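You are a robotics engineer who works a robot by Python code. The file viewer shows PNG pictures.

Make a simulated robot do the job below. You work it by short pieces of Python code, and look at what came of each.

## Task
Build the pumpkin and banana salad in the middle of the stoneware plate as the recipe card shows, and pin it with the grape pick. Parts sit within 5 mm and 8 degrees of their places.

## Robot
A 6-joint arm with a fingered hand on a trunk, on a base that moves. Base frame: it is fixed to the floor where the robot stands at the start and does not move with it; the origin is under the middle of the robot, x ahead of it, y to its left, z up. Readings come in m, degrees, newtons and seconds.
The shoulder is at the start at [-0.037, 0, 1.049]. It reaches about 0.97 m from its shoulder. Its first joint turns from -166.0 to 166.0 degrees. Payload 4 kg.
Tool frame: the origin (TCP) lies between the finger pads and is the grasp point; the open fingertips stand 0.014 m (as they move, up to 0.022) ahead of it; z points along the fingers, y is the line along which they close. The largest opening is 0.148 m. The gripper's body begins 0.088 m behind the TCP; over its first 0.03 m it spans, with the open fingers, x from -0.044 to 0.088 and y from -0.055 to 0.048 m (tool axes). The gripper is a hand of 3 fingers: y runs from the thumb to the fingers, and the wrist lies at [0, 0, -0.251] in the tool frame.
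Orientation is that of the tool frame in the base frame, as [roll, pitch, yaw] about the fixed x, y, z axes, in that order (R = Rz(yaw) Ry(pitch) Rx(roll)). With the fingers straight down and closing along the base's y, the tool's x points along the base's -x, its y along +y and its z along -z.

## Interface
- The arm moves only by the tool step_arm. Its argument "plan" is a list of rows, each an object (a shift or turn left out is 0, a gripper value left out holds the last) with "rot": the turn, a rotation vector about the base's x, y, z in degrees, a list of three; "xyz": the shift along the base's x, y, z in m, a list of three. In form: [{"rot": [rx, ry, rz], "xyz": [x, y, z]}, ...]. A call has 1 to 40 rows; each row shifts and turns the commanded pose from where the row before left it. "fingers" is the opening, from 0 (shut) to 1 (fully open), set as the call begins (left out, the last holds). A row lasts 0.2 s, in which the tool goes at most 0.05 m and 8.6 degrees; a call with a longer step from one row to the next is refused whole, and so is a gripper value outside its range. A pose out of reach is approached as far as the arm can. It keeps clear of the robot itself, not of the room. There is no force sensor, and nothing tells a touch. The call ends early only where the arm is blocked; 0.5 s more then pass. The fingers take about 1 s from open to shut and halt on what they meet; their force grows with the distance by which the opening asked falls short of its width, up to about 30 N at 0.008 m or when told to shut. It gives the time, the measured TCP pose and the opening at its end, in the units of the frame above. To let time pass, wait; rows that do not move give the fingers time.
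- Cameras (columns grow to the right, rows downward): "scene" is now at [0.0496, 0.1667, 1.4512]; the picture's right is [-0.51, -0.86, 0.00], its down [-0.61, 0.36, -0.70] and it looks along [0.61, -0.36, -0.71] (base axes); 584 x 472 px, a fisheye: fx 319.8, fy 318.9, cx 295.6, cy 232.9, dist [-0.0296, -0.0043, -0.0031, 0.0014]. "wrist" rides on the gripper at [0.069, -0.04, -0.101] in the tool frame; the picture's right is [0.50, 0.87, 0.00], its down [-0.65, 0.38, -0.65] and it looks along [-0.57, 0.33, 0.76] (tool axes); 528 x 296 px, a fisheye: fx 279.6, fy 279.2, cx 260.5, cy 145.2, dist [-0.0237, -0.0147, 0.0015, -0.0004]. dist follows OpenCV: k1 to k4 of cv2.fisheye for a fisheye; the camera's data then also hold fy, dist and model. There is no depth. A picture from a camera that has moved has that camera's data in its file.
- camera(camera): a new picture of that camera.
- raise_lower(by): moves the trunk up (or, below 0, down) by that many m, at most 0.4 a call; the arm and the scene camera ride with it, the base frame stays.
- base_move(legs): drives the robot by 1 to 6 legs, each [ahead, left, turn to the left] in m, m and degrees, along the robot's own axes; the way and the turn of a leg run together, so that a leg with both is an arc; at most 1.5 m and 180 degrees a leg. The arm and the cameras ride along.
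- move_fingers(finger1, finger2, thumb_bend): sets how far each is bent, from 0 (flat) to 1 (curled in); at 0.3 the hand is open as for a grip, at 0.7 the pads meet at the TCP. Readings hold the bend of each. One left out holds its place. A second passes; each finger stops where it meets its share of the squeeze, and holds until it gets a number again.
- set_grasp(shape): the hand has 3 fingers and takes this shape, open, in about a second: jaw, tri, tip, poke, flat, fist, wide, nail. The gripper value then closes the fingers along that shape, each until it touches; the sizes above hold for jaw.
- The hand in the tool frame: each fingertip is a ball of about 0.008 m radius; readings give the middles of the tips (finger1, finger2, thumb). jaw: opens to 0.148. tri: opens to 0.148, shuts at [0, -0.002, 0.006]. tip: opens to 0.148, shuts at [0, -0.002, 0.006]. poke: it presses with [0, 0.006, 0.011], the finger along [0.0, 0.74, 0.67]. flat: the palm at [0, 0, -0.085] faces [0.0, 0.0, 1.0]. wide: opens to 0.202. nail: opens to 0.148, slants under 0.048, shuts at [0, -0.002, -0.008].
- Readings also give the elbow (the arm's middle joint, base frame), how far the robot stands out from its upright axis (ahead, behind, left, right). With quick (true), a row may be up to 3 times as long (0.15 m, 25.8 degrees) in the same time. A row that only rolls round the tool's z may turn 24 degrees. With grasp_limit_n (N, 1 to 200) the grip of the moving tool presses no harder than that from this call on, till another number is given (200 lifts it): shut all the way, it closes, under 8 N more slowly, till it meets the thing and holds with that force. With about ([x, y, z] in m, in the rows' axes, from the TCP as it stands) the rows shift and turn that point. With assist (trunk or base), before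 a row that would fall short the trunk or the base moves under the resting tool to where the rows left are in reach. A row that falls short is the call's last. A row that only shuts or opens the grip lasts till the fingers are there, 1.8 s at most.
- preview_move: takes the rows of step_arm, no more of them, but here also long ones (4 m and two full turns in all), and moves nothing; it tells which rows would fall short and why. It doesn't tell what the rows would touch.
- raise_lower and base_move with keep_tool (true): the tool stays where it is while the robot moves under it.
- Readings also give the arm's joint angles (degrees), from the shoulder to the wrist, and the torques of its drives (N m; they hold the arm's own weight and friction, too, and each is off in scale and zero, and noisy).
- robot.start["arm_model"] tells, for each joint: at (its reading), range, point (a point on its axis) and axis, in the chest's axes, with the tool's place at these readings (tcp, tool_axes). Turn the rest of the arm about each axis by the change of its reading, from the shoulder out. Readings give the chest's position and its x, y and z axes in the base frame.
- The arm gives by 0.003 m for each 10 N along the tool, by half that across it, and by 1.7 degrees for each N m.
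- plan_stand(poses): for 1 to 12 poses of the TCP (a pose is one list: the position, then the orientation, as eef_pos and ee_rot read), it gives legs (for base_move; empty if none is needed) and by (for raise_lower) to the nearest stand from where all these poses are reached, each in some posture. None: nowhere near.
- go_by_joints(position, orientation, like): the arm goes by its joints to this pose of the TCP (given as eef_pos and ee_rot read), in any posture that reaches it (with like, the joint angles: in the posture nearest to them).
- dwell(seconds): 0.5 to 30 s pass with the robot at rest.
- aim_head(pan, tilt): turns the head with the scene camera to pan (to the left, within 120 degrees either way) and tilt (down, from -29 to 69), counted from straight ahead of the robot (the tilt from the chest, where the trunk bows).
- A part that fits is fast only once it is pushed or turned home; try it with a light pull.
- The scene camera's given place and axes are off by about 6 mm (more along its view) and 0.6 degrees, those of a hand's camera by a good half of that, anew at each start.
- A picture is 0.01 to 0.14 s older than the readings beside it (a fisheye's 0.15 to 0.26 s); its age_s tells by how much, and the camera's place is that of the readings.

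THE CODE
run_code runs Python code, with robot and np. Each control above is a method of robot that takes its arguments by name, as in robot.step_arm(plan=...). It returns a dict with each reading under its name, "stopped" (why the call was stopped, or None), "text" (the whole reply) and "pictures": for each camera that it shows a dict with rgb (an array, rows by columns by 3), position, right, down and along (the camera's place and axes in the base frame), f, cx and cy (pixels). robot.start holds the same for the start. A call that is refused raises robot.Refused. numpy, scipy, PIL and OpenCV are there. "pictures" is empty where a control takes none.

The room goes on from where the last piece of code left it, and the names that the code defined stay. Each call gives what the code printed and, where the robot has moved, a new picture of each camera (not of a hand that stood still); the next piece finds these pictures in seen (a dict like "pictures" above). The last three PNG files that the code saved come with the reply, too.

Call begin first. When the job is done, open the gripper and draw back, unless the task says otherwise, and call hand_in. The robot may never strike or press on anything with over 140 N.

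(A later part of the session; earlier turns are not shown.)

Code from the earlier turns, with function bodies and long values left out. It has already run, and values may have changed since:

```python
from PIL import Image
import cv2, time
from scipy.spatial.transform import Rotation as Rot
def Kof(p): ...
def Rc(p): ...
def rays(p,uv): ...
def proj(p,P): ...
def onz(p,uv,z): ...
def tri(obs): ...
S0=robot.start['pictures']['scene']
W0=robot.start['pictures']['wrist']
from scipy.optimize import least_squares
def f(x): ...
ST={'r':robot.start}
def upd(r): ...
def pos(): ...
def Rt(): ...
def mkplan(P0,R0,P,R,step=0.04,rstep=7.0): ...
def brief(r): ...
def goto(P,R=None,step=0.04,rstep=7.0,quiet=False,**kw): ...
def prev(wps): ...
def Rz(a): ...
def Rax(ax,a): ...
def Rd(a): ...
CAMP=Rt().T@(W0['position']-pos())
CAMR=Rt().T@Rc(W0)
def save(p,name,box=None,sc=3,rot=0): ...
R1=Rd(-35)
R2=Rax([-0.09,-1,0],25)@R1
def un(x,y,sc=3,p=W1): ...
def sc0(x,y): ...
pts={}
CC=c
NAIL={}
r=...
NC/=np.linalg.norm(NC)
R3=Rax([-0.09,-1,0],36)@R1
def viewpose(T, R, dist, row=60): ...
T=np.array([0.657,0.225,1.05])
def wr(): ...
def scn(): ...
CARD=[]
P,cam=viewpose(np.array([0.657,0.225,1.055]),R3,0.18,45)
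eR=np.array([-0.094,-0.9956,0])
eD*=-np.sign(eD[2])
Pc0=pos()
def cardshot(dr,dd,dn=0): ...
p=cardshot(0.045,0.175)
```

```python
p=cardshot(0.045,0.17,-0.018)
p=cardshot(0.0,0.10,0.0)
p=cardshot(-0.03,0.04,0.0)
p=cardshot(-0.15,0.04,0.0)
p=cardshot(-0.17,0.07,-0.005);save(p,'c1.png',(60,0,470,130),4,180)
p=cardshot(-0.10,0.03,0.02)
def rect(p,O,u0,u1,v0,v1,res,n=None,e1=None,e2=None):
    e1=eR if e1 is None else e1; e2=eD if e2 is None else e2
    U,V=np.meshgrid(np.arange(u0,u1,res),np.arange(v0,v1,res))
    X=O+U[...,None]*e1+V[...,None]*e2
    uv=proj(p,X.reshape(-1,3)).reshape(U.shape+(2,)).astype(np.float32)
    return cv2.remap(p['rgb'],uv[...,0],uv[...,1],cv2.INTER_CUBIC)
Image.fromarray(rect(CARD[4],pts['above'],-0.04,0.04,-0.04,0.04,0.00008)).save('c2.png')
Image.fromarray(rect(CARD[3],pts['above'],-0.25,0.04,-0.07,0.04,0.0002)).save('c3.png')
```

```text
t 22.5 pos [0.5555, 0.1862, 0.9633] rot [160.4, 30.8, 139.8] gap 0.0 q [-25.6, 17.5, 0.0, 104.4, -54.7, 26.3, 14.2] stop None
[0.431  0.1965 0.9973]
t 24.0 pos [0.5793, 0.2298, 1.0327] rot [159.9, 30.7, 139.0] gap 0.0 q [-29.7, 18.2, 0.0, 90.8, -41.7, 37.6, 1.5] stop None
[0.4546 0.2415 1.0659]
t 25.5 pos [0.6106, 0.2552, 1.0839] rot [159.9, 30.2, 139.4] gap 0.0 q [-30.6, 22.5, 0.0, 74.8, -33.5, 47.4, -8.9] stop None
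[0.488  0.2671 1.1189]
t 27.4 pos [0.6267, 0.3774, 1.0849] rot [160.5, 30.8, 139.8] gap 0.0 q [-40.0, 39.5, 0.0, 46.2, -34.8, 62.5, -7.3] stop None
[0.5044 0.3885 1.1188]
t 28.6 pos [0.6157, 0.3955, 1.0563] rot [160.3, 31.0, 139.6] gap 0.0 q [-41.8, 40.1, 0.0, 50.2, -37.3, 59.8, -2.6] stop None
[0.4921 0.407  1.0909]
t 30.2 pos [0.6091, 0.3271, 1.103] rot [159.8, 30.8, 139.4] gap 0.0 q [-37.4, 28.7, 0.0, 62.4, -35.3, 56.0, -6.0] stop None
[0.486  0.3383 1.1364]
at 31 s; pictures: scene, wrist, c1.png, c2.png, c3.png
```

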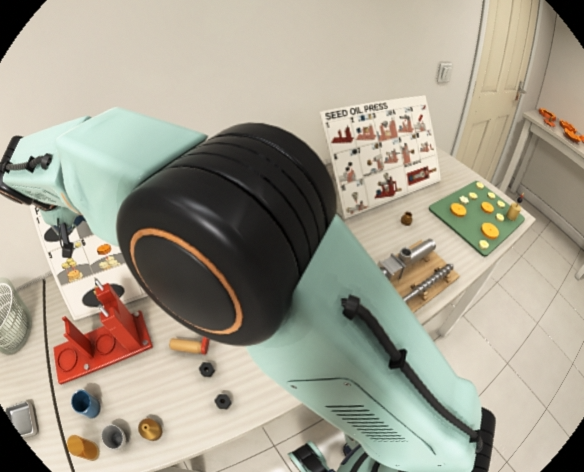

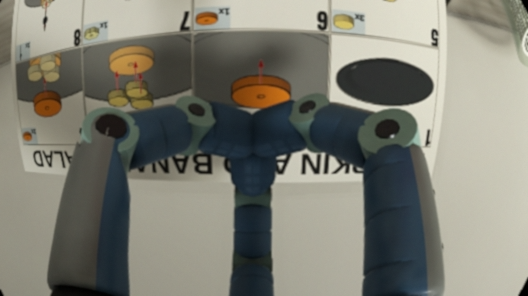

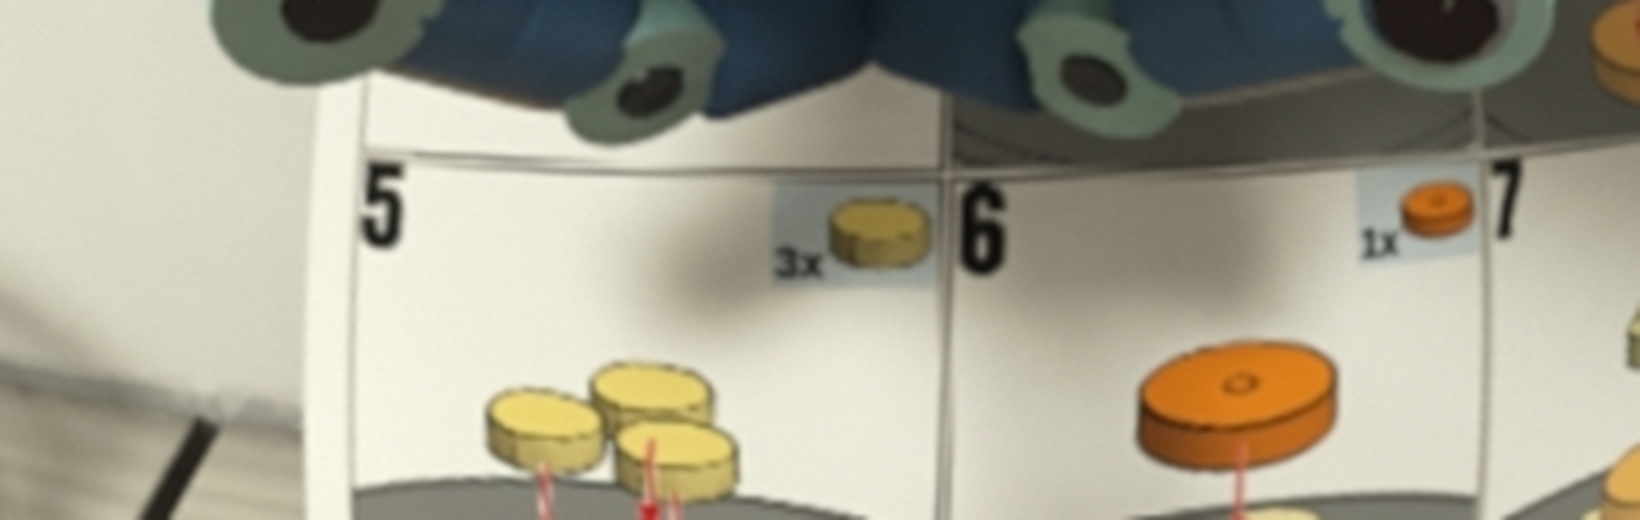

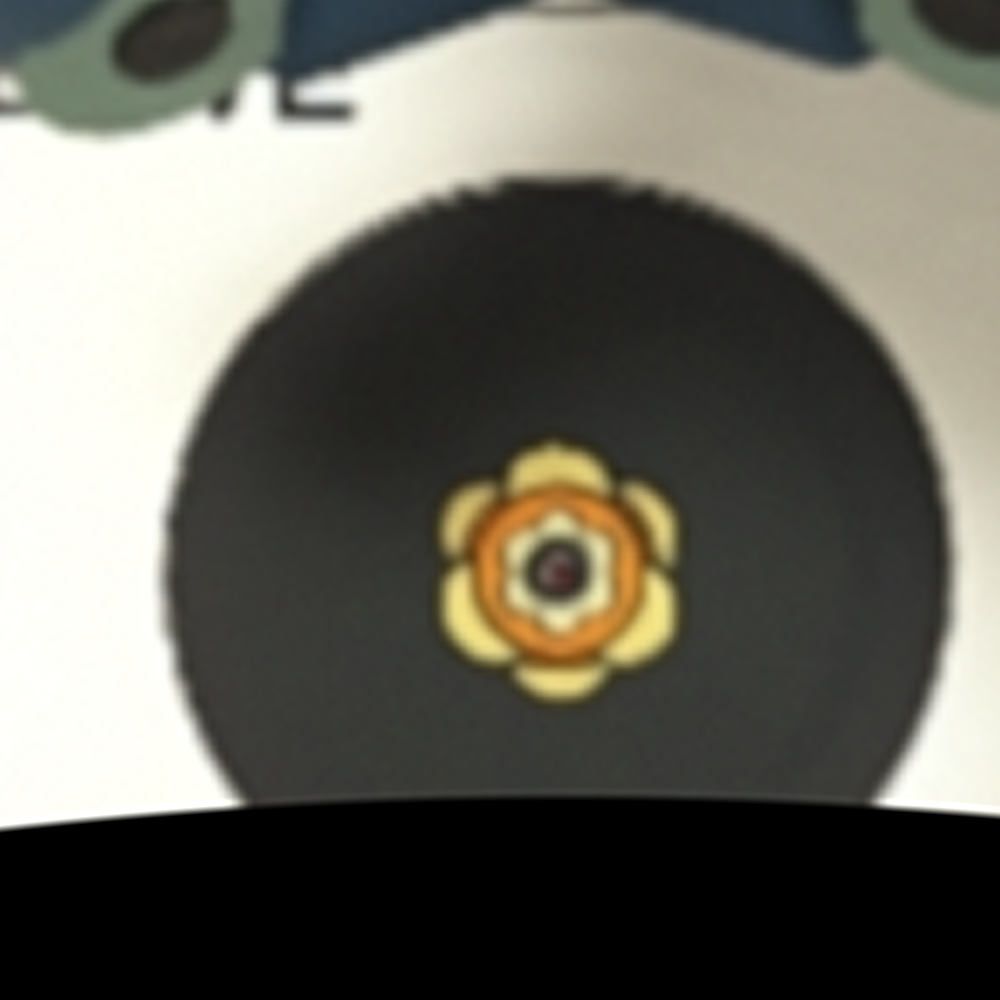

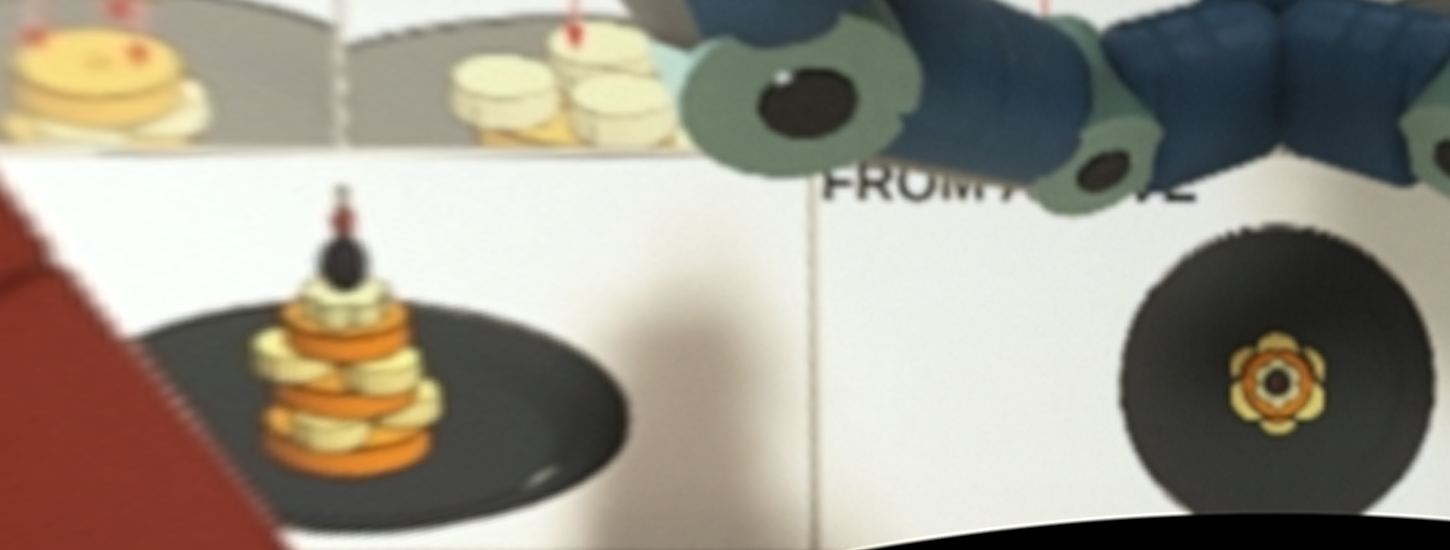

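```python
goto((0.50,0.22,1.18),R2)
goto((0.45,-0.05,1.15),R1)
r=upd(robot.set_grasp(shape='nail'))
goto((0.35,0.10,1.15),R1)
r=upd(robot.aim_head(pan=-65,tilt=62))
print(r['stands out'])
S1=scn();save(S1,'s.png',sc=2)
print(robot.plan_stand(poses=[[0.52,-0.12,0.86,180,0,180],[0.52,-0.12,1.08,180,0,180],[0.43,-0.83,0.86,180,0,180],[0.25,-0.82,1.05,180,0,180],[0.24,-0.57,0.86,180,0,180]])['text'])
```

```text
t 32.2 pos [0.4998, 0.2198, 1.1793] rot [167.1, 21.4, 142.4] gap 0.0 q [-32.5, 7.4, 0.0, 78.4, -21.9, 66.3, -18.3] stop None
t 34.0 pos [0.45, -0.0505, 1.1511] rot [179.5, -0.1, 145.2] gap 0.0 q [7.1, 6.0, 0.0, 79.3, 1.7, 84.3, -62.4] stop None
t 36.5 pos [0.3479, 0.1016, 1.1499] rot [-180.0, -0.1, 144.7] gap 0.1475 q [-17.8, -7.7, 0.0, 97.4, -3.2, 80.5, -36.7] stop None
[0.44, 0.309, 0.321, 0.26]
legs: [[0.075, -0.375, 0.0]]
by: 0.0
at 38 s; pictures: scene, wrist, s.png
```

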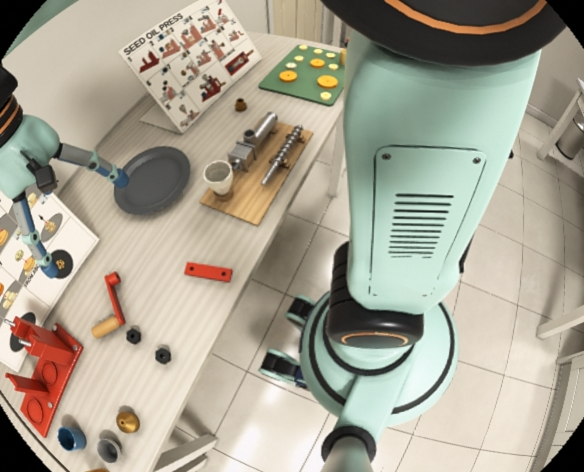

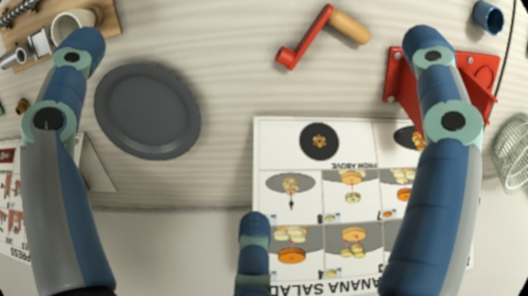

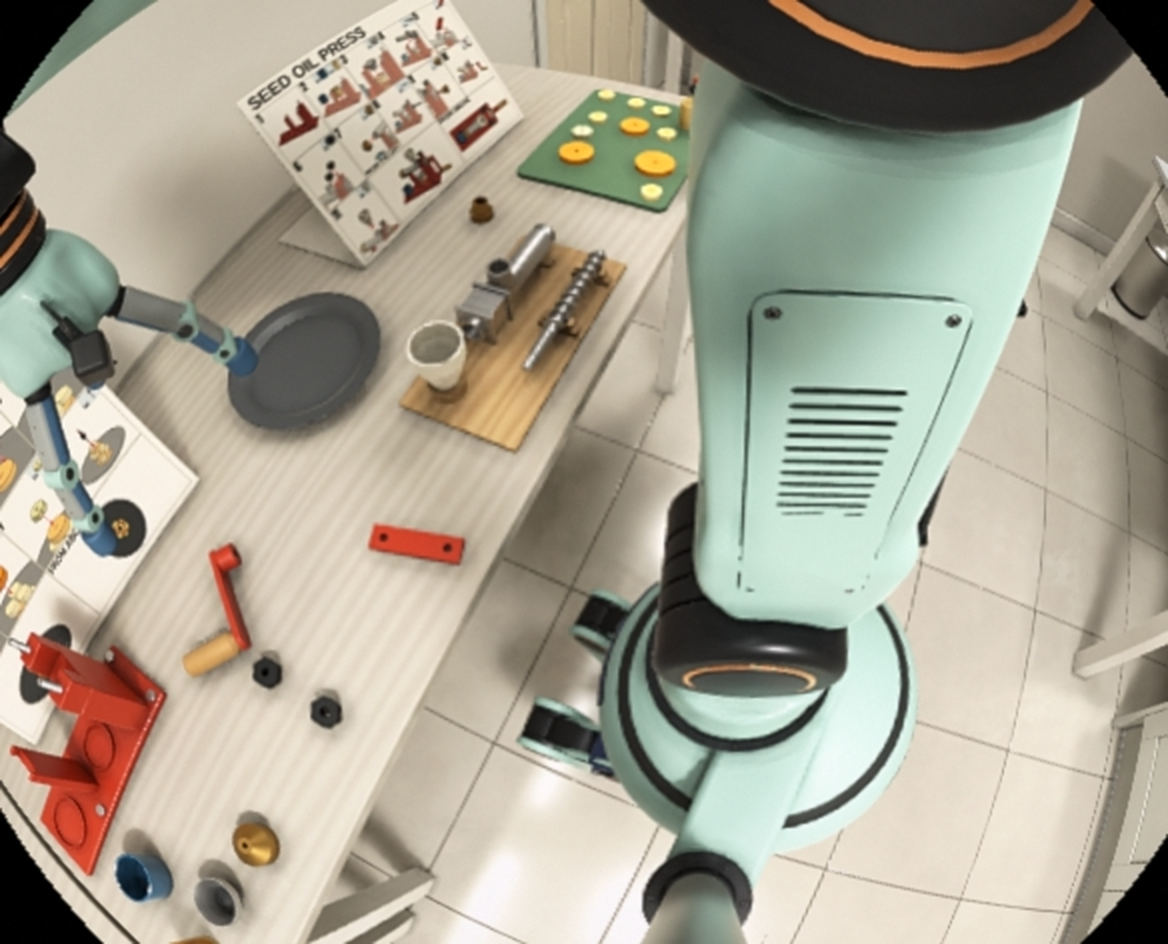

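```python
print(onz(S1,(333,195),0),onz(S0,(443,334),0))
goto((0.35,-0.05,1.18),R1)
r=upd(robot.base_move(legs=[[0.02,-0.38,0]]));print(r['text'])
r=upd(robot.aim_head(pan=-15,tilt=52))
```

```text
[[ 0.2402 -0.84    0.    ]] [[ 0.2318 -0.8538  0.    ]]
t 39.1 pos [0.3497, -0.0497, 1.1808] rot [-179.9, -0.1, 144.6] gap 0.1475 q [9.3, -9.4, 0.0, 94.0, 1.7, 85.3, -64.0] stop None
clock: 43.2
eef_pos: [0.3687, -0.4286, 1.1812]
ee_rot: [-179.9, 0.0, 144.5]
finger_gap: 0.1475
shape: nail
bend: [0.3, 0.3, 0.3]
fingertips: [[0.0712, 0.0405, 0.0059], [-0.0697, 0.0416, 0.0063], [0.001, -0.0829, 0.0059]]
joint angles: [9.2, -9.4, 0.0, 94.0, 1.5, 85.2, -63.9]
joint torques: [0.21, -13.26, 1.08, -5.6, 0.16, -0.03, -0.12]
elbow: [0.022, -0.3737, 1.4214]
trunk travel left (down, up): [-0.2, 0.117]
robot x, y, heading: [0.0206, -0.3755, -0.1]
stands out: [0.441, 0.309, 0.32, 0.26]
chest position: [-0.0485, -0.376, 1.0532]
chest axes: [[0.9839, -0.0043, -0.1788], [0.0045, 1.0, 0.0002], [0.1788, -0.001, 0.9839]]
head pan, tilt: [-65.0, 62.0]
at 45 s; pictures: scene, wrist
```

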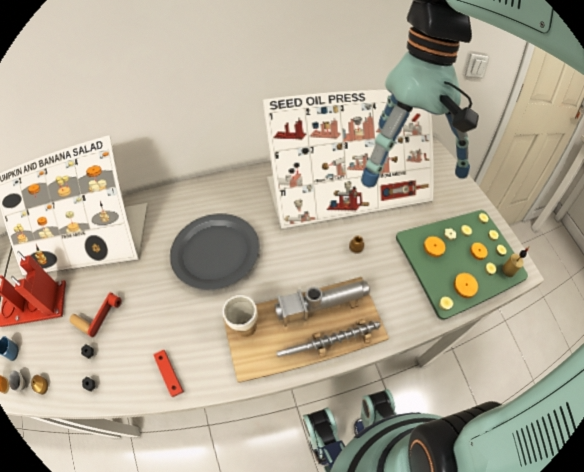

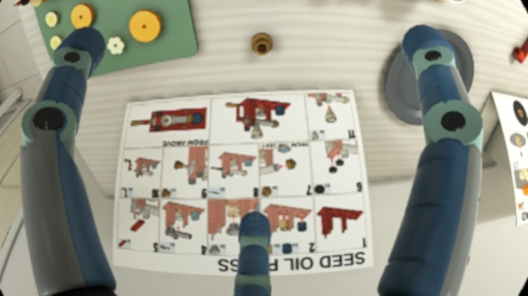

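```python
def shot():
    robot.dwell(seconds=0.5)
    r=upd(robot.camera(camera='wrist'));p=dict(r['pictures']['wrist']);p['tcp']=pos();p['R']=Rt();return p
S2=seen['scene']
B=[]
BC=np.array([0.335,-0.71])
def lookpose(C,a,z,off):
    az=np.radians(30+a);return np.array([C[0]-off*np.cos(az),C[1]-off*np.sin(az),z])
for a in [-30,-90,-150]:
    goto(lookpose(BC,a,1.05,0.075),Rd(a),rstep=8)
    B.append(shot());save(B[-1],'b%d.png'%len(B),sc=2.5)
print(robot.camera(camera='wrist').keys())
```

```text
t 47.1 pos [0.2596, -0.7105, 1.0487] rot [-179.9, 0.0, 149.9] gap 0.1475 q [55.4, 4.2, 0.0, 104.3, 9.2, 65.7, -118.9] stop None
t 49.6 pos [0.2984, -0.6444, 1.0509] rot [179.9, -0.1, 89.7] gap 0.1475 q [45.1, -0.1, 0.0, 107.8, 8.2, 65.2, -48.1] stop None
t 52.0 pos [0.3714, -0.6459, 1.05] rot [-179.9, 0.3, 30.2] gap 0.1475 q [38.2, 8.1, 0.0, 95.9, 6.6, 68.2, 19.2] stop None
dict_keys(['stopped', 'text', 'taken', 'pictures'])
at 52 s; pictures: scene, wrist, b1.png, b2.png, b3.png
```

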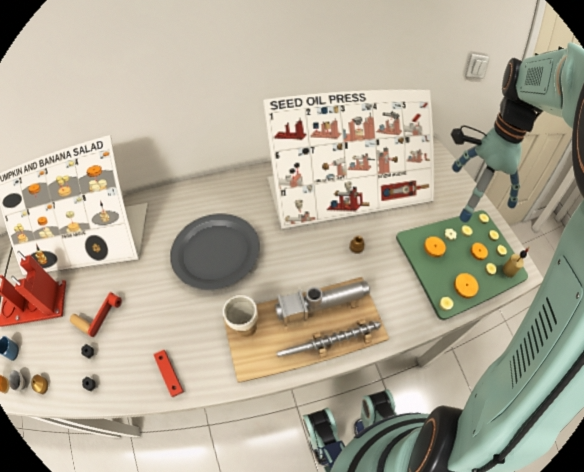

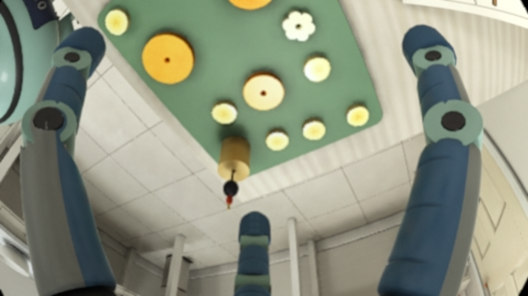

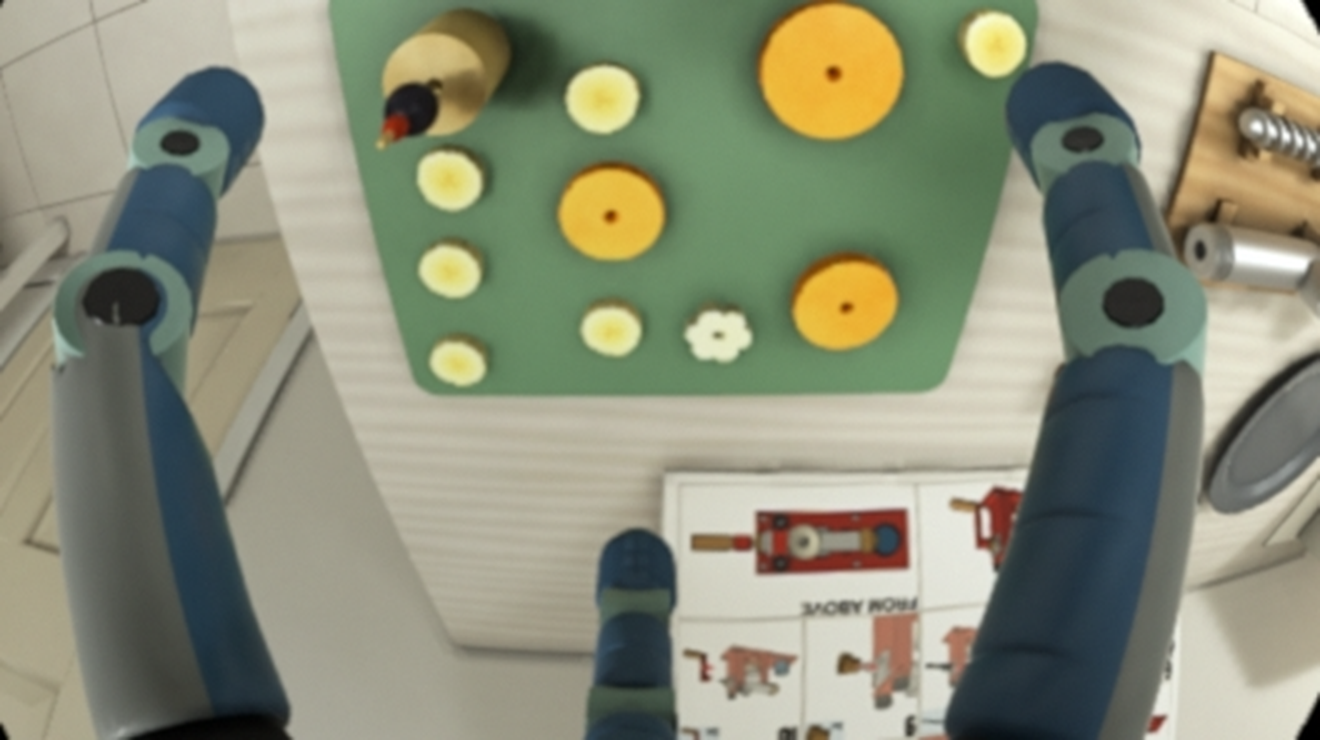

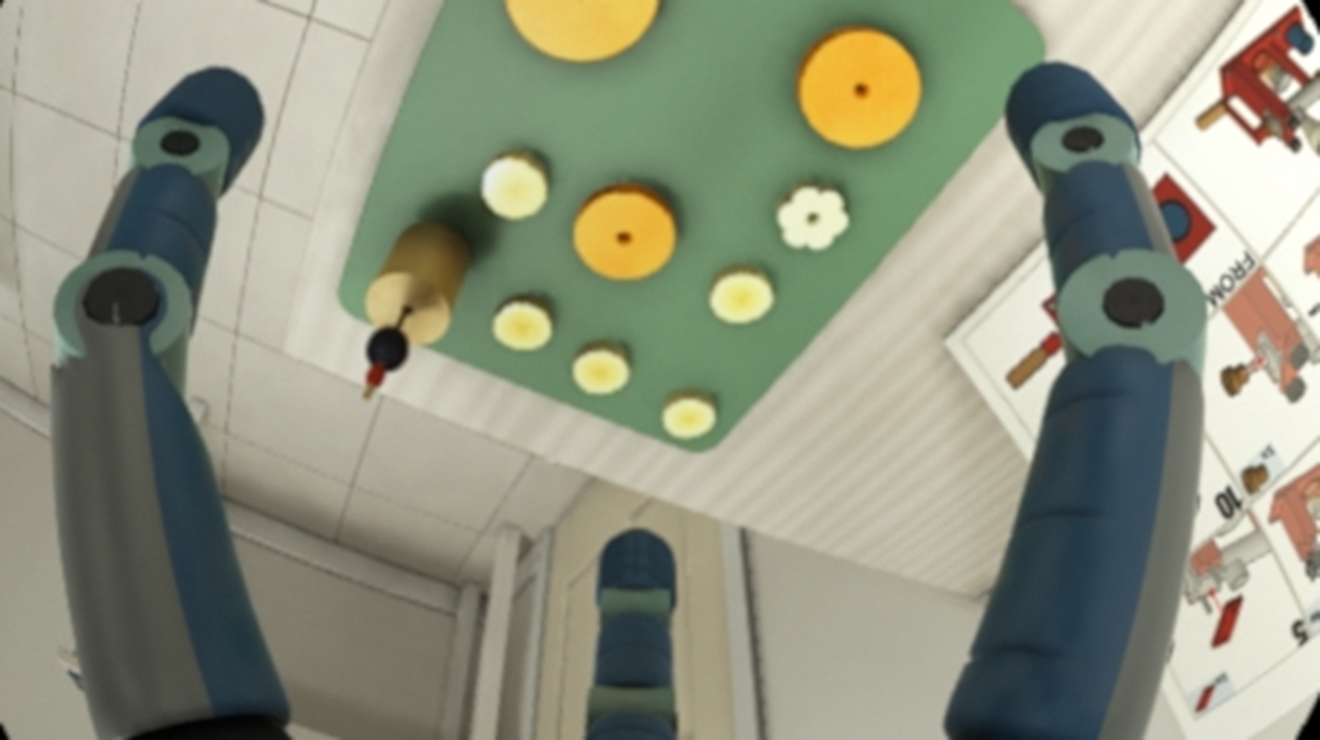

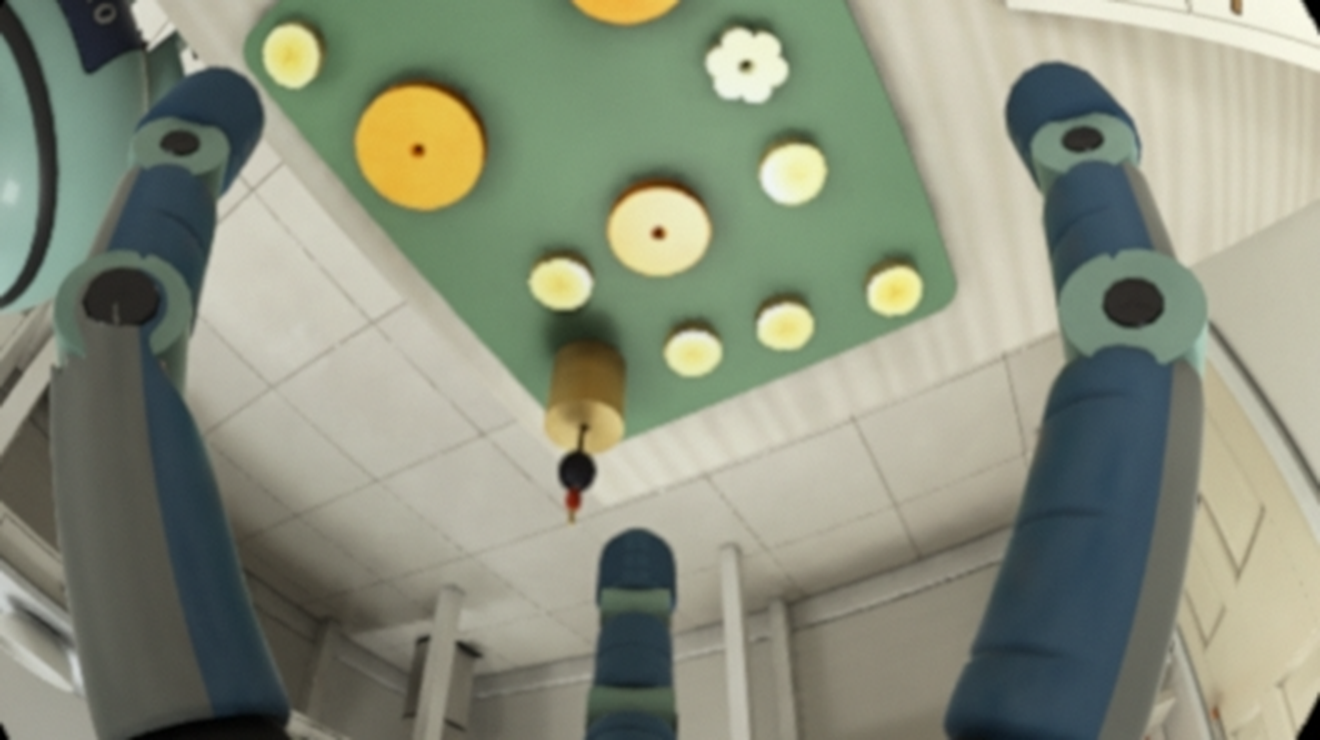

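```python
for C,a,z,off in [((0.335,-0.70),-210,1.05,0.075),((0.34,-0.68),-180,0.99,0.04),((0.34,-0.68),-120,0.99,0.07),((0.34,-0.68),-60,0.99,0.06),((0.34,-0.68),0,1.03,0.07),((0.34,-0.66),25,1.05,0.06)]:
    P=lookpose(C,a,z,off)
    goto(P,Rd(a),rstep=8)
    B.append(shot())
for p in B:
    print(p['R'].T@(p['position']-p['tcp']),np.degrees(Rot.from_matrix((p['R'].T@Rc(p))@CAMR.T).as_rotvec()))
Image.fromarray(np.vstack([np.hstack([B[3+i*2+j]['rgb'] for j in range(2)]) for i in range(3)])).resize((1584,1332),Image.LANCZOS).save('b.png')
```

```text
t 54.5 pos [0.4103, -0.7004, 1.0498] rot [-179.9, 0.0, -29.9] gap 0.1475 q [40.4, 17.7, 0.0, 82.0, 6.9, 72.6, 77.7] stop None
t 56.1 pos [0.3753, -0.6599, 0.9893] rot [179.7, -0.3, 0.4] gap 0.1475 q [38.5, 12.4, 0.0, 100.4, 7.4, 58.9, 47.6] stop None
t 58.7 pos [0.3399, -0.61, 0.9904] rot [180.0, 0.1, 59.8] gap 0.1475 q [36.0, 4.6, 0.0, 111.2, 7.1, 56.1, -9.8] stop None
t 61.2 pos [0.2864, -0.6505, 0.9907] rot [-180.0, -0.1, 119.9] gap 0.1475 q [45.6, 3.2, 0.0, 114.5, 9.0, 55.5, -80.4] stop None
t 63.7 pos [0.279, -0.7148, 1.0303] rot [179.9, 0.1, -180.0] gap 0.1475 q [53.2, 7.3, 0.0, 103.0, 9.3, 63.8, -147.1] stop None
t 65.3 pos [0.3062, -0.7091, 1.0496] rot [-179.8, 0.1, -155.0] gap 0.1475 q [50.3, 7.8, 0.0, 98.4, 8.7, 67.2, -168.5] stop None
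[ 0.0675 -0.0416 -0.0984] [-0.2273 -0.0284  0.1068]
[ 0.0684 -0.041  -0.0999] [-0.1756  0.0191 -0.1393]
[ 0.0688 -0.0392 -0.0996] [-0.1394  0.1475 -0.2044]
[ 0.0681 -0.0397 -0.0989] [-0.1802  0.0856  0.018 ]
[ 0.0691 -0.0407 -0.1004] [-0.0493 -0.0233  0.2831]
[ 0.0678 -0.0396 -0.099 ] [-0.0029 -0.005   0.1501]
[ 0.0693 -0.0398 -0.1005] [-0.0269 -0.0075  0.2585]
[ 0.0684 -0.0412 -0.1005] [0.0021 0.0504 0.2455]
[ 0.0678 -0.0401 -0.0986] [-0.1226 -0.0753  0.094 ]
at 66 s; pictures: scene, wrist, b.png
```

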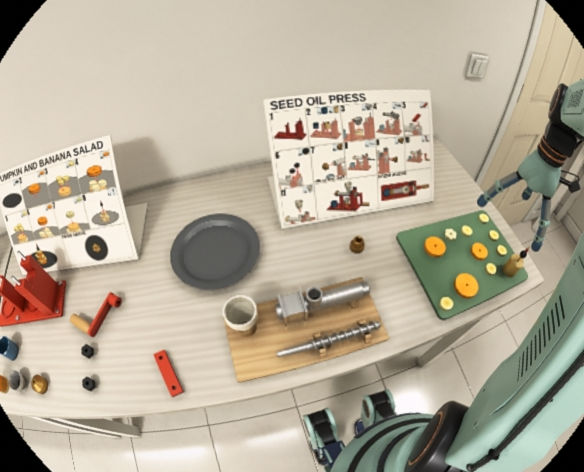

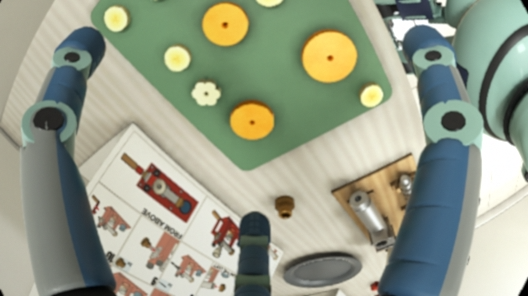

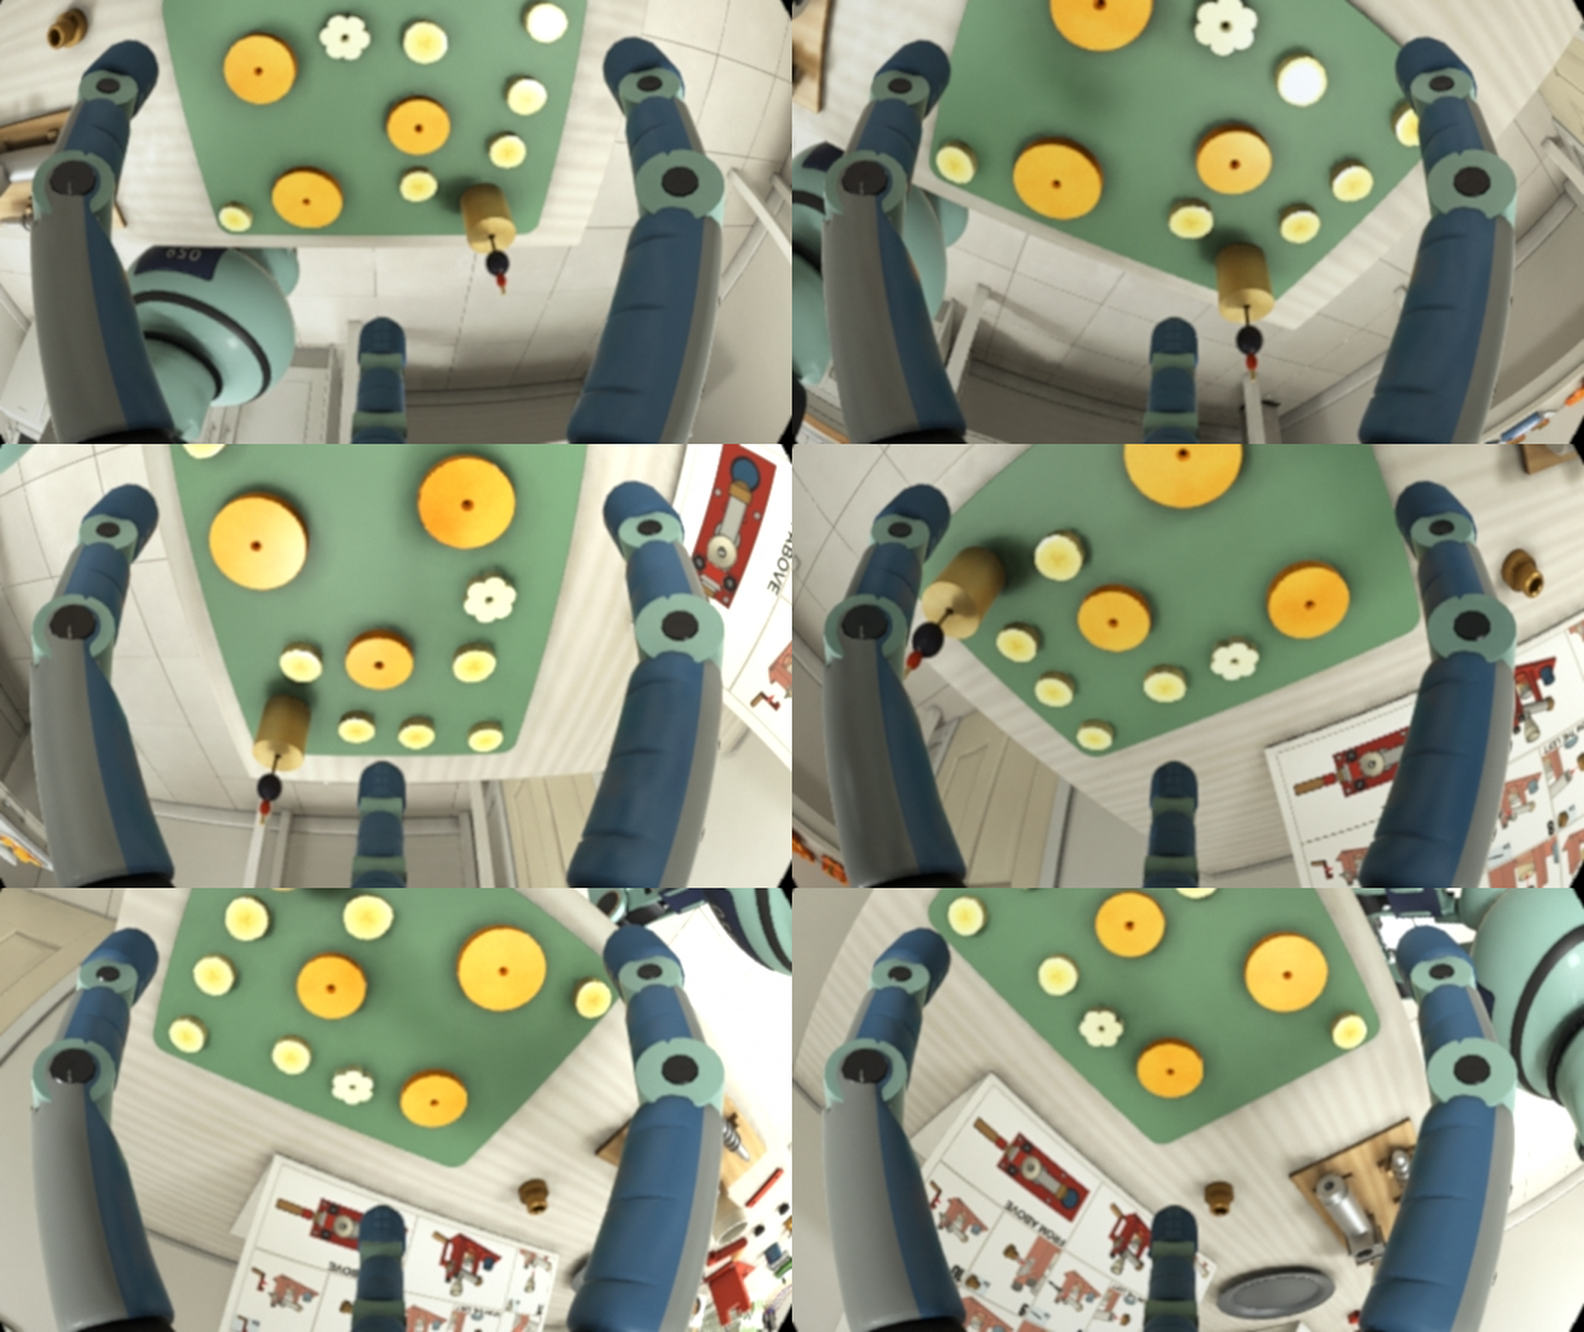

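```python
ZT=0.867
init={'PB':(833/2.5,73/2.5),'PS':(611/2.5,215/2.5),'PM':(846/2.5,307/2.5),'FL':(718/2.5,334/2.5),'b1':(994/2.5,45/2.5),'b2':(602/2.5,99/2.5),'b3':(450/2.5,180/2.5),'b4':(450/2.5,270/2.5),'b5':(458/2.5,362/2.5),'b6':(611/2.5,330/2.5)}
X0={k:onz(B[0],v,ZT)[0] for k,v in init.items()}
for k in X0: print(k,X0[k])
EX=np.array([0,-1.,0]);EY=np.array([-1.,0,0])
def top(p,C,half,res):  # picture: up=+x, right=-y
    return rect(p,np.array(C),-half,half,-half,half,res,e1=EX,e2=EY)
def topxy(C,half,res,c,r): return np.array(C)+EX*(c*res-half)+EY*(r*res-half)
def feat(p,k,C):
    res=0.00025;half=0.025
    uv=proj(p,C)[0]
    if not(8<uv[0]<520 and 6<uv[1]<290): return None
    im=top(p,C,half,res).astype(float)
    yy,xx=np.mgrid[:im.shape[0],:im.shape[1]];rr=np.hypot(xx-100,yy-100)*res
    if k[0]!='b':
        g=cv2.GaussianBlur(im[...,0]+im[...,1],(0,0),3)
        m=np.where(rr<0.009,g,1e9);i=np.unravel_index(np.argmin(m),m.shape)
        r2=np.hypot(xx-i[1],yy-i[0])*res
        g=im[...,0]+im[...,1]
        bg=np.median(g[(r2>0.005)&(r2<0.007)]);mn=g[r2<0.003].min()
        if bg-mn<60: return None
        w=np.clip((bg-g)/(bg-mn)-0.3,0,0.4)*(r2<0.005)
        c,r=(w*xx).sum()/w.sum(),(w*yy).sum()/w.sum();a=np.sqrt((w>0.2).sum()/np.pi)*res
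    else:
        m=(im[...,0]>185).astype(np.uint8);n,lab,st,ce=cv2.connectedComponentsWithStats(m)
        l=lab[100,100]
        if l==0: return None
        c,r=ce[l];a=np.sqrt(st[l,4]/np.pi)*res
        if not(0.0135<a<0.017) or abs(st[l,2]-st[l,3])>8: return None
    return proj(p,topxy(C,half,res,c,r))[0],a
OBS=[]
for i,p in enumerate(B):
    for k in X0:
        f_=feat(p,k,X0[k])
        if f_ is not None: OBS.append((i,k,f_[0],f_[1]))
for k in X0:
    o=[(B[i],uv) for i,kk,uv,a in OBS if kk==k];print(k,*tri(o),np.round([a for i,kk,uv,a in OBS if kk==k],4))
```

```text
PB [ 0.263  -0.6366  0.867 ]
PS [ 0.3339 -0.7309  0.867 ]
PM [ 0.3855 -0.6133  0.867 ]
FL [ 0.4034 -0.6784  0.867 ]
b1 [ 0.2409 -0.5639  0.867 ]
b2 [ 0.2774 -0.733   0.867 ]
b3 [ 0.3131 -0.8036  0.867 ]
b4 [ 0.3622 -0.8115  0.867 ]
b5 [ 0.422 -0.818  0.867]
b6 [ 0.4007 -0.7333  0.867 ]
PB [ 0.262  -0.6315  0.864 ] [0.0047, 0.0038, 0.0053, 0.0055, 0.0047, 0.0045, 0.0049, 0.0054] [0.0028 0.0025 0.0029 0.0025 0.0027 0.0021 0.0026 0.0028]
PS [ 0.3334 -0.7278  0.8643] [0.0043, 0.0024, 0.0047, 0.0062, 0.0048, 0.0037, 0.0039, 0.0053, 0.0056] [0.0027 0.0029 0.0028 0.0027 0.0028 0.003  0.0027 0.0026 0.0025]
PM [ 0.3862 -0.6098  0.8638] [0.003, 0.0036, 0.0064, 0.0045, 0.0018, 0.0038, 0.0041] [0.0029 0.0026 0.0025 0.0026 0.0025 0.0028 0.0027]
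FL [ 0.407  -0.6769  0.8611] [0.0016, 0.0035, 0.0044, 0.0009, 0.0032, 0.004] [0.0024 0.0025 0.0021 0.0023 0.0021 0.0022]
b1 [ 0.2409 -0.5564  0.8621] [0.0042, 0.0042, 0.0058, 0.0029, 0.0036] [0.015  0.0146 0.0145 0.0154 0.0154]
b2 [ 0.2755 -0.7292  0.8636] [0.0049, 0.0016, 0.0039, 0.0057, 0.0044, 0.0031, 0.004, 0.0063] [0.0147 0.0147 0.0146 0.0149 0.0147 0.0152 0.0147 0.0152]
b3 [ 0.3117 -0.8021  0.8638] [0.004, 0.0014, 0.0039, 0.0056, 0.0033, 0.003, 0.0038, 0.006] [0.0146 0.0145 0.0148 0.0151 0.015  0.0153 0.0146 0.0152]
b4 [ 0.3625 -0.8104  0.8633] [0.0035, 0.0014, 0.004, 0.0058, 0.0031, 0.003, 0.0038, 0.0056] [0.0147 0.0146 0.0147 0.0152 0.0151 0.0155 0.0147 0.0154]
b5 [ 0.4243 -0.8176  0.8638] [0.0026, 0.0021, 0.0048, 0.0063, 0.0031, 0.0035, 0.0045, 0.0043] [0.0147 0.0148 0.0149 0.0153 0.0156 0.0146 0.0154 0.0151]
b6 [ 0.4024 -0.7305  0.8629] [0.0036, 0.0021, 0.0048, 0.0061, 0.0045, 0.0036, 0.0038, 0.0052, 0.0049] [0.0147 0.0149 0.0149 0.0151 0.0152 0.0153 0.0147 0.0154 0.015 ]
at 66 s; pictures: none, as the robot has not moved
```

```python
keys=list(X0)
def corr(p,c):
    q=dict(p);M=Rc(p);q['position']=p['position']+M@c[:3];M=M@Rot.from_rotvec(c[3:6]).as_matrix()
    q.update(right=M[:,0],down=M[:,1],along=M[:,2]);return q
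def frompose(p):
    q=dict(p);q['position']=p['tcp']+p['R']@np.array([0.069,-0.04,-0.101]);M=p['R']@CAMR;q.update(right=M[:,0],down=M[:,1],along=M[:,2]);return q
def ba(views,pose_sd=None):
    nv=len(views)
    def res(x):
        c=x[:6];X=x[6:6+3*len(keys)].reshape(-1,3);out=[]
        cs=[corr(p,c) for p in views]
        if pose_sd:
            d=x[6+3*len(keys):].reshape(-1,6);cs=[corr(p,dd) for p,dd in zip(cs,d)]
            out.append((d/np.array([pose_sd[0]]*3+[pose_sd[1]]*3)*0.25).ravel())
        for i,k,uv,a in OBS: out.append(proj(cs[i],X[keys.index(k)])[0]-uv)
        out.append(c/np.array([0.004]*3+[0.007]*3)*0.25)
        return np.concatenate(out)
    x0=np.concatenate([np.zeros(6),np.array([X0[k] for k in keys]).ravel(),np.zeros(6*nv if pose_sd else 0)])
    r=least_squares(res,x0,x_scale=0.001,loss='soft_l1',f_scale=0.5)
    return r
for nm,v,sd in [('pic',B,None),('eef',[frompose(p) for p in B],None),('pic+',B,(0.0003,0.001))]:
    r=ba(v,sd);print(nm,'rms',np.sqrt(np.mean(r.fun**2)),r.x[:3],np.degrees(r.x[3:6]),'tool',CAMR@r.x[:3])
    print(r.x[6:36].reshape(-1,3))
print(r.x[36:].reshape(-1,6)*np.array([1000]*3+[57.3]*3))
CAL=r.x[:6].copy();XP={k:r.x[6+3*i:9+3*i].copy() for i,k in enumerate(keys)}
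```

```text
pic rms 0.4674728041840995 [0.004  0.0023 0.0046] [ 0.0429  0.3283 -0.7612] tool [-0.0021  0.0059  0.002 ]
[[ 0.2644 -0.6339  0.8701]
 [ 0.3357 -0.7258  0.8701]
 [ 0.3839 -0.6095  0.8705]
 [ 0.4052 -0.6724  0.8681]
 [ 0.2414 -0.5617  0.869 ]
 [ 0.2801 -0.7287  0.8689]
 [ 0.3166 -0.7989  0.8691]
 [ 0.3661 -0.8058  0.8691]
 [ 0.4253 -0.811   0.8695]
 [ 0.4027 -0.7272  0.8691]]
eef rms 0.38829859331426 [ 0.0018  0.0126 -0.0045] [ 0.1005  0.5365 -0.2538] tool [-0.0048  0.0049 -0.0117]
[[ 0.2647 -0.6335  0.887 ]
 [ 0.3352 -0.725   0.8873]
 [ 0.3836 -0.6098  0.8874]
 [ 0.4042 -0.6725  0.8853]
 [ 0.242  -0.5614  0.8861]
 [ 0.2802 -0.7274  0.8861]
 [ 0.316  -0.797   0.8863]
 [ 0.3649 -0.804   0.8863]
 [ 0.4235 -0.8097  0.8864]
 [ 0.4014 -0.7266  0.8864]]
pic+ rms 0.17303275242800786 [0.0042 0.0047 0.0037] [ 0.0593  0.1624 -0.3274] tool [-0.0031  0.0066 -0.0003]
[[ 0.2652 -0.6337  0.8744]
 [ 0.3353 -0.7253  0.8745]
 [ 0.3842 -0.6103  0.8745]
 [ 0.4049 -0.6732  0.8721]
 [ 0.2429 -0.5619  0.8734]
 [ 0.2803 -0.7276  0.8735]
 [ 0.3159 -0.7974  0.8737]
 [ 0.3648 -0.8047  0.8736]
 [ 0.4236 -0.8106  0.8736]
 [ 0.4016 -0.7273  0.8736]]
[[ 0.3909 -0.0681 -0.4248  0.013   0.0832 -0.0129]
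 [-0.0991  0.068   0.2246 -0.016  -0.0292  0.0168]
 [-0.2947  0.3101 -0.1315 -0.0554 -0.0978  0.0242]
 [-0.2321 -0.1481 -0.1476  0.0273 -0.0328 -0.0246]
 [ 0.131   0.1064  0.248  -0.0153  0.0237 -0.0124]
 [ 0.0884 -0.1516 -0.4553  0.0117  0.028  -0.009 ]
 [-0.0431  0.2691  1.0958 -0.0306  0.0133 -0.0139]
 [ 0.2141  0.038   0.8944 -0.0275  0.0429  0.0078]
 [-0.1036 -0.4304 -0.7325  0.1351 -0.0353  0.0179]]
at 66 s; pictures: none, as the robot has not moved
```

```python
for i in range(3):
    r=upd(robot.dwell(seconds=0.5));p=wr()
    print(r['eef_pos'],r['ee_rot'],r['joint angles'],Rt().T@(p['position']-pos()),np.degrees(Rot.from_matrix((Rt().T@Rc(p))@CAMR.T).as_rotvec()))
for i in range(4):
    r=upd(robot.step_arm(plan=[{}]));p=r['pictures'].get('wrist') or wr()
    print(r['eef_pos'],r['ee_rot'],r['joint angles'],Rt().T@(p['position']-pos()),np.degrees(Rot.from_matrix((Rt().T@Rc(p))@CAMR.T).as_rotvec()), feat(p,'PM',XP['PM'])[0])
```

```text
[0.3061, -0.7094, 1.0495] [-179.8, 0.2, -155.1] [50.3, 7.8, 0.0, 98.4, 8.7, 67.2, -168.4] [ 0.0674 -0.04   -0.0988] [-0.1145  0.0202  0.0157]
[0.3061, -0.7094, 1.0495] [-179.8, 0.2, -155.1] [50.3, 7.8, 0.0, 98.4, 8.7, 67.2, -168.4] [ 0.0674 -0.04   -0.0988] [-0.117   0.0216  0.0197]
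[0.3061, -0.7094, 1.0495] [-179.8, 0.2, -155.1] [50.3, 7.8, 0.0, 98.4, 8.7, 67.2, -168.4] [ 0.0674 -0.04   -0.0988] [-0.1145  0.0202  0.0197]
[0.3061, -0.7094, 1.0495] [-179.8, 0.2, -155.1] [50.3, 7.8, 0.0, 98.4, 8.7, 67.2, -168.4] [ 0.0674 -0.04   -0.0988] [-0.1145  0.0202  0.0197] [251.989  122.0593]
[0.3061, -0.7094, 1.0495] [-179.8, 0.2, -155.1] [50.3, 7.8, 0.0, 98.4, 8.7, 67.2, -168.4] [ 0.0674 -0.04   -0.0988] [-0.1187  0.0208  0.0209] [251.9596 122.0467]
[0.3061, -0.7094, 1.0495] [-179.8, 0.2, -155.1] [50.3, 7.8, 0.0, 98.4, 8.7, 67.2, -168.4] [ 0.0674 -0.04   -0.0988] [-0.1145  0.0202  0.0197] [252.0056 122.0687]
[0.3061, -0.7094, 1.0495] [-179.8, 0.2, -155.1] [50.3, 7.8, 0.0, 98.4, 8.7, 67.2, -168.4] [ 0.0674 -0.04   -0.0988] [-0.1145  0.0202  0.0197] [252.0072 122.0611]
at 69 s; pictures: scene, wrist
```

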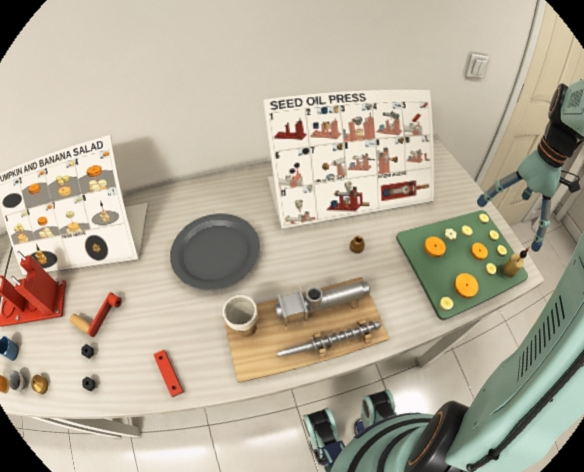

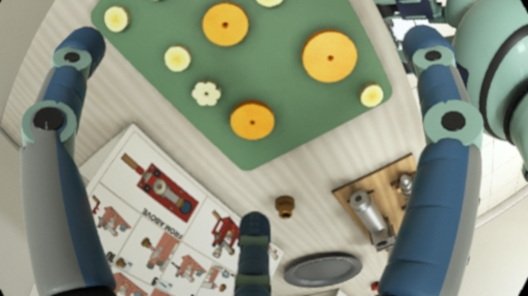

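```python
goto((0.28,-0.70,1.04),Rd(-30),rstep=8)
def pnp(p):
    q=corr(p,CAL);o=[]
    for k in keys:
        f_=feat(q,k,XP[k])
        if f_ is not None:o.append((XP[k],f_[0]))
    X=np.array([a for a,b in o]);U=np.array([b for a,b in o])
    r=least_squares(lambda d:(proj(corr(q,d),X)-U).ravel(),np.zeros(6),x_scale=0.001)
    return corr(q,r.x),np.sqrt(np.mean(r.fun**2)),len(o)
def tcp_of(q):
    # TCP pose that belongs to a corrected camera
    M=Rc(q)@Rot.from_rotvec(CAL[3:6]).as_matrix().T; R=M@CAMR.T
    return q['position']-M@CAL[:3]-R@np.array([0.069,-0.04,-0.101]),R
cmd=np.zeros(3);rows=[]
for d in [(0,0,0),(0.01,0,0),(-0.01,0,0),(0,0.01,0),(0,-0.01,0),(0,0,-0.02),(0,0,0.02),(0.001,0,0),(0.001,0,0),(0,0.001,0),(-0.002,-0.001,0)]:
    r=upd(robot.step_arm(plan=[{'xyz':list(d)}]));cmd+=d
    upd(robot.dwell(seconds=0.5));p=wr();q,e,n=pnp(p)
    T,R=tcp_of(q);T2,R2_=tcp_of(corr(p,CAL))
    print(d,'eef',(pos()-cmd-[0.28,-0.7,1.04])*1000,'pic',((T2-cmd-[0.28,-0.7,1.04])*1000).round(1),'pnp',((T-cmd-[0.28,-0.7,1.04])*1000).round(1),np.degrees(Rot.from_matrix(R@Rd(-30).T).as_rotvec()).round(2),ST['r']['ee_rot'],round(e,2),n)
```

```text
t 70.4 pos [0.2804, -0.7015, 1.0397] rot [-179.7, -0.1, 150.0] gap 0.1475 q [51.9, 5.1, 0.0, 104.1, 8.8, 64.5, -115.5] stop None
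(0, 0, 0) eef [ 0.4 -1.4 -0.3] pic [ 1.6 -0.6 -2. ] pnp [ 1.1 -1.  -2. ] [-0.16 -0.01  0.03] [-179.9, -0.1, 150.1] 0.08 9
(0.01, 0, 0) eef [0.1 0.3 0.9] pic [ 0.1  0.  -1.3] pnp [-0.1 -1.2 -2. ] [-0.07 -0.2   0.07] [-179.9, -0.1, 150.1] 0.08 8
(-0.01, 0, 0) eef [ 0.8  0.  -1.1] pic [ 0.8  0.7 -1.6] pnp [ 0.8 -0.8 -2. ] [-0.17 -0.01  0.05] [-179.9, -0.1, 150.1] 0.09 9
(0, 0.01, 0) eef [ 0.8 -0.6 -0.5] pic [ 0.9 -0.7 -2.1] pnp [ 1.  -1.2 -1.8] [-0.11  0.09  0.06] [-179.9, -0.1, 150.1] 0.08 9
(0, -0.01, 0) eef [ 0.5 -0.3 -0.3] pic [ 1.   0.1 -1.5] pnp [ 0.9 -0.9 -1.7] [-0.11  0.02  0.08] [-179.9, -0.1, 150.1] 0.09 9
(0, 0, -0.02) eef [ 1.1 -0.7 -1.1] pic [ 1.4 -0.1 -0.9] pnp [ 1.1 -0.4 -1.3] [-0.2   0.13  0.01] [-179.9, -0.1, 150.1] 0.07 9
(0, 0, 0.02) eef [ 0.   0.6 -0.9] pic [ 0.7 -0.6 -0.9] pnp [ 0.6 -0.5 -1.5] [-0.11  0.02  0.03] [-179.9, -0.1, 150.1] 0.09 9
(0.001, 0, 0) eef [ 0.2 -0.3  0.4] pic [ 0.9 -0.5 -1. ] pnp [ 0.7 -0.7 -1.9] [-0.11  0.02  0.03] [-179.9, -0.1, 150.1] 0.08 9
(0.001, 0, 0) eef [ 0.2 -0.9 -1.2] pic [ 1.5  0.8 -0.4] pnp [ 0.6 -0.9 -1.8] [-0.13 -0.01  0.02] [-179.9, -0.1, 150.1] 0.08 9
(0, 0.001, 0) eef [0.2 0.1 0.3] pic [ 0.9 -0.7 -1.6] pnp [ 0.7 -1.3 -1.7] [-0.02 -0.05  0.04] [-179.9, -0.1, 150.1] 0.1 9
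(-0.002, -0.001, 0) eef [1.4 0.  0.3] pic [ 0.1  0.8 -2.3] pnp [ 0.6 -0.6 -1.5] [-0.11 -0.    0.04] [-179.9, -0.1, 150.1] 0.08 9
at 82 s; pictures: scene, wrist
```

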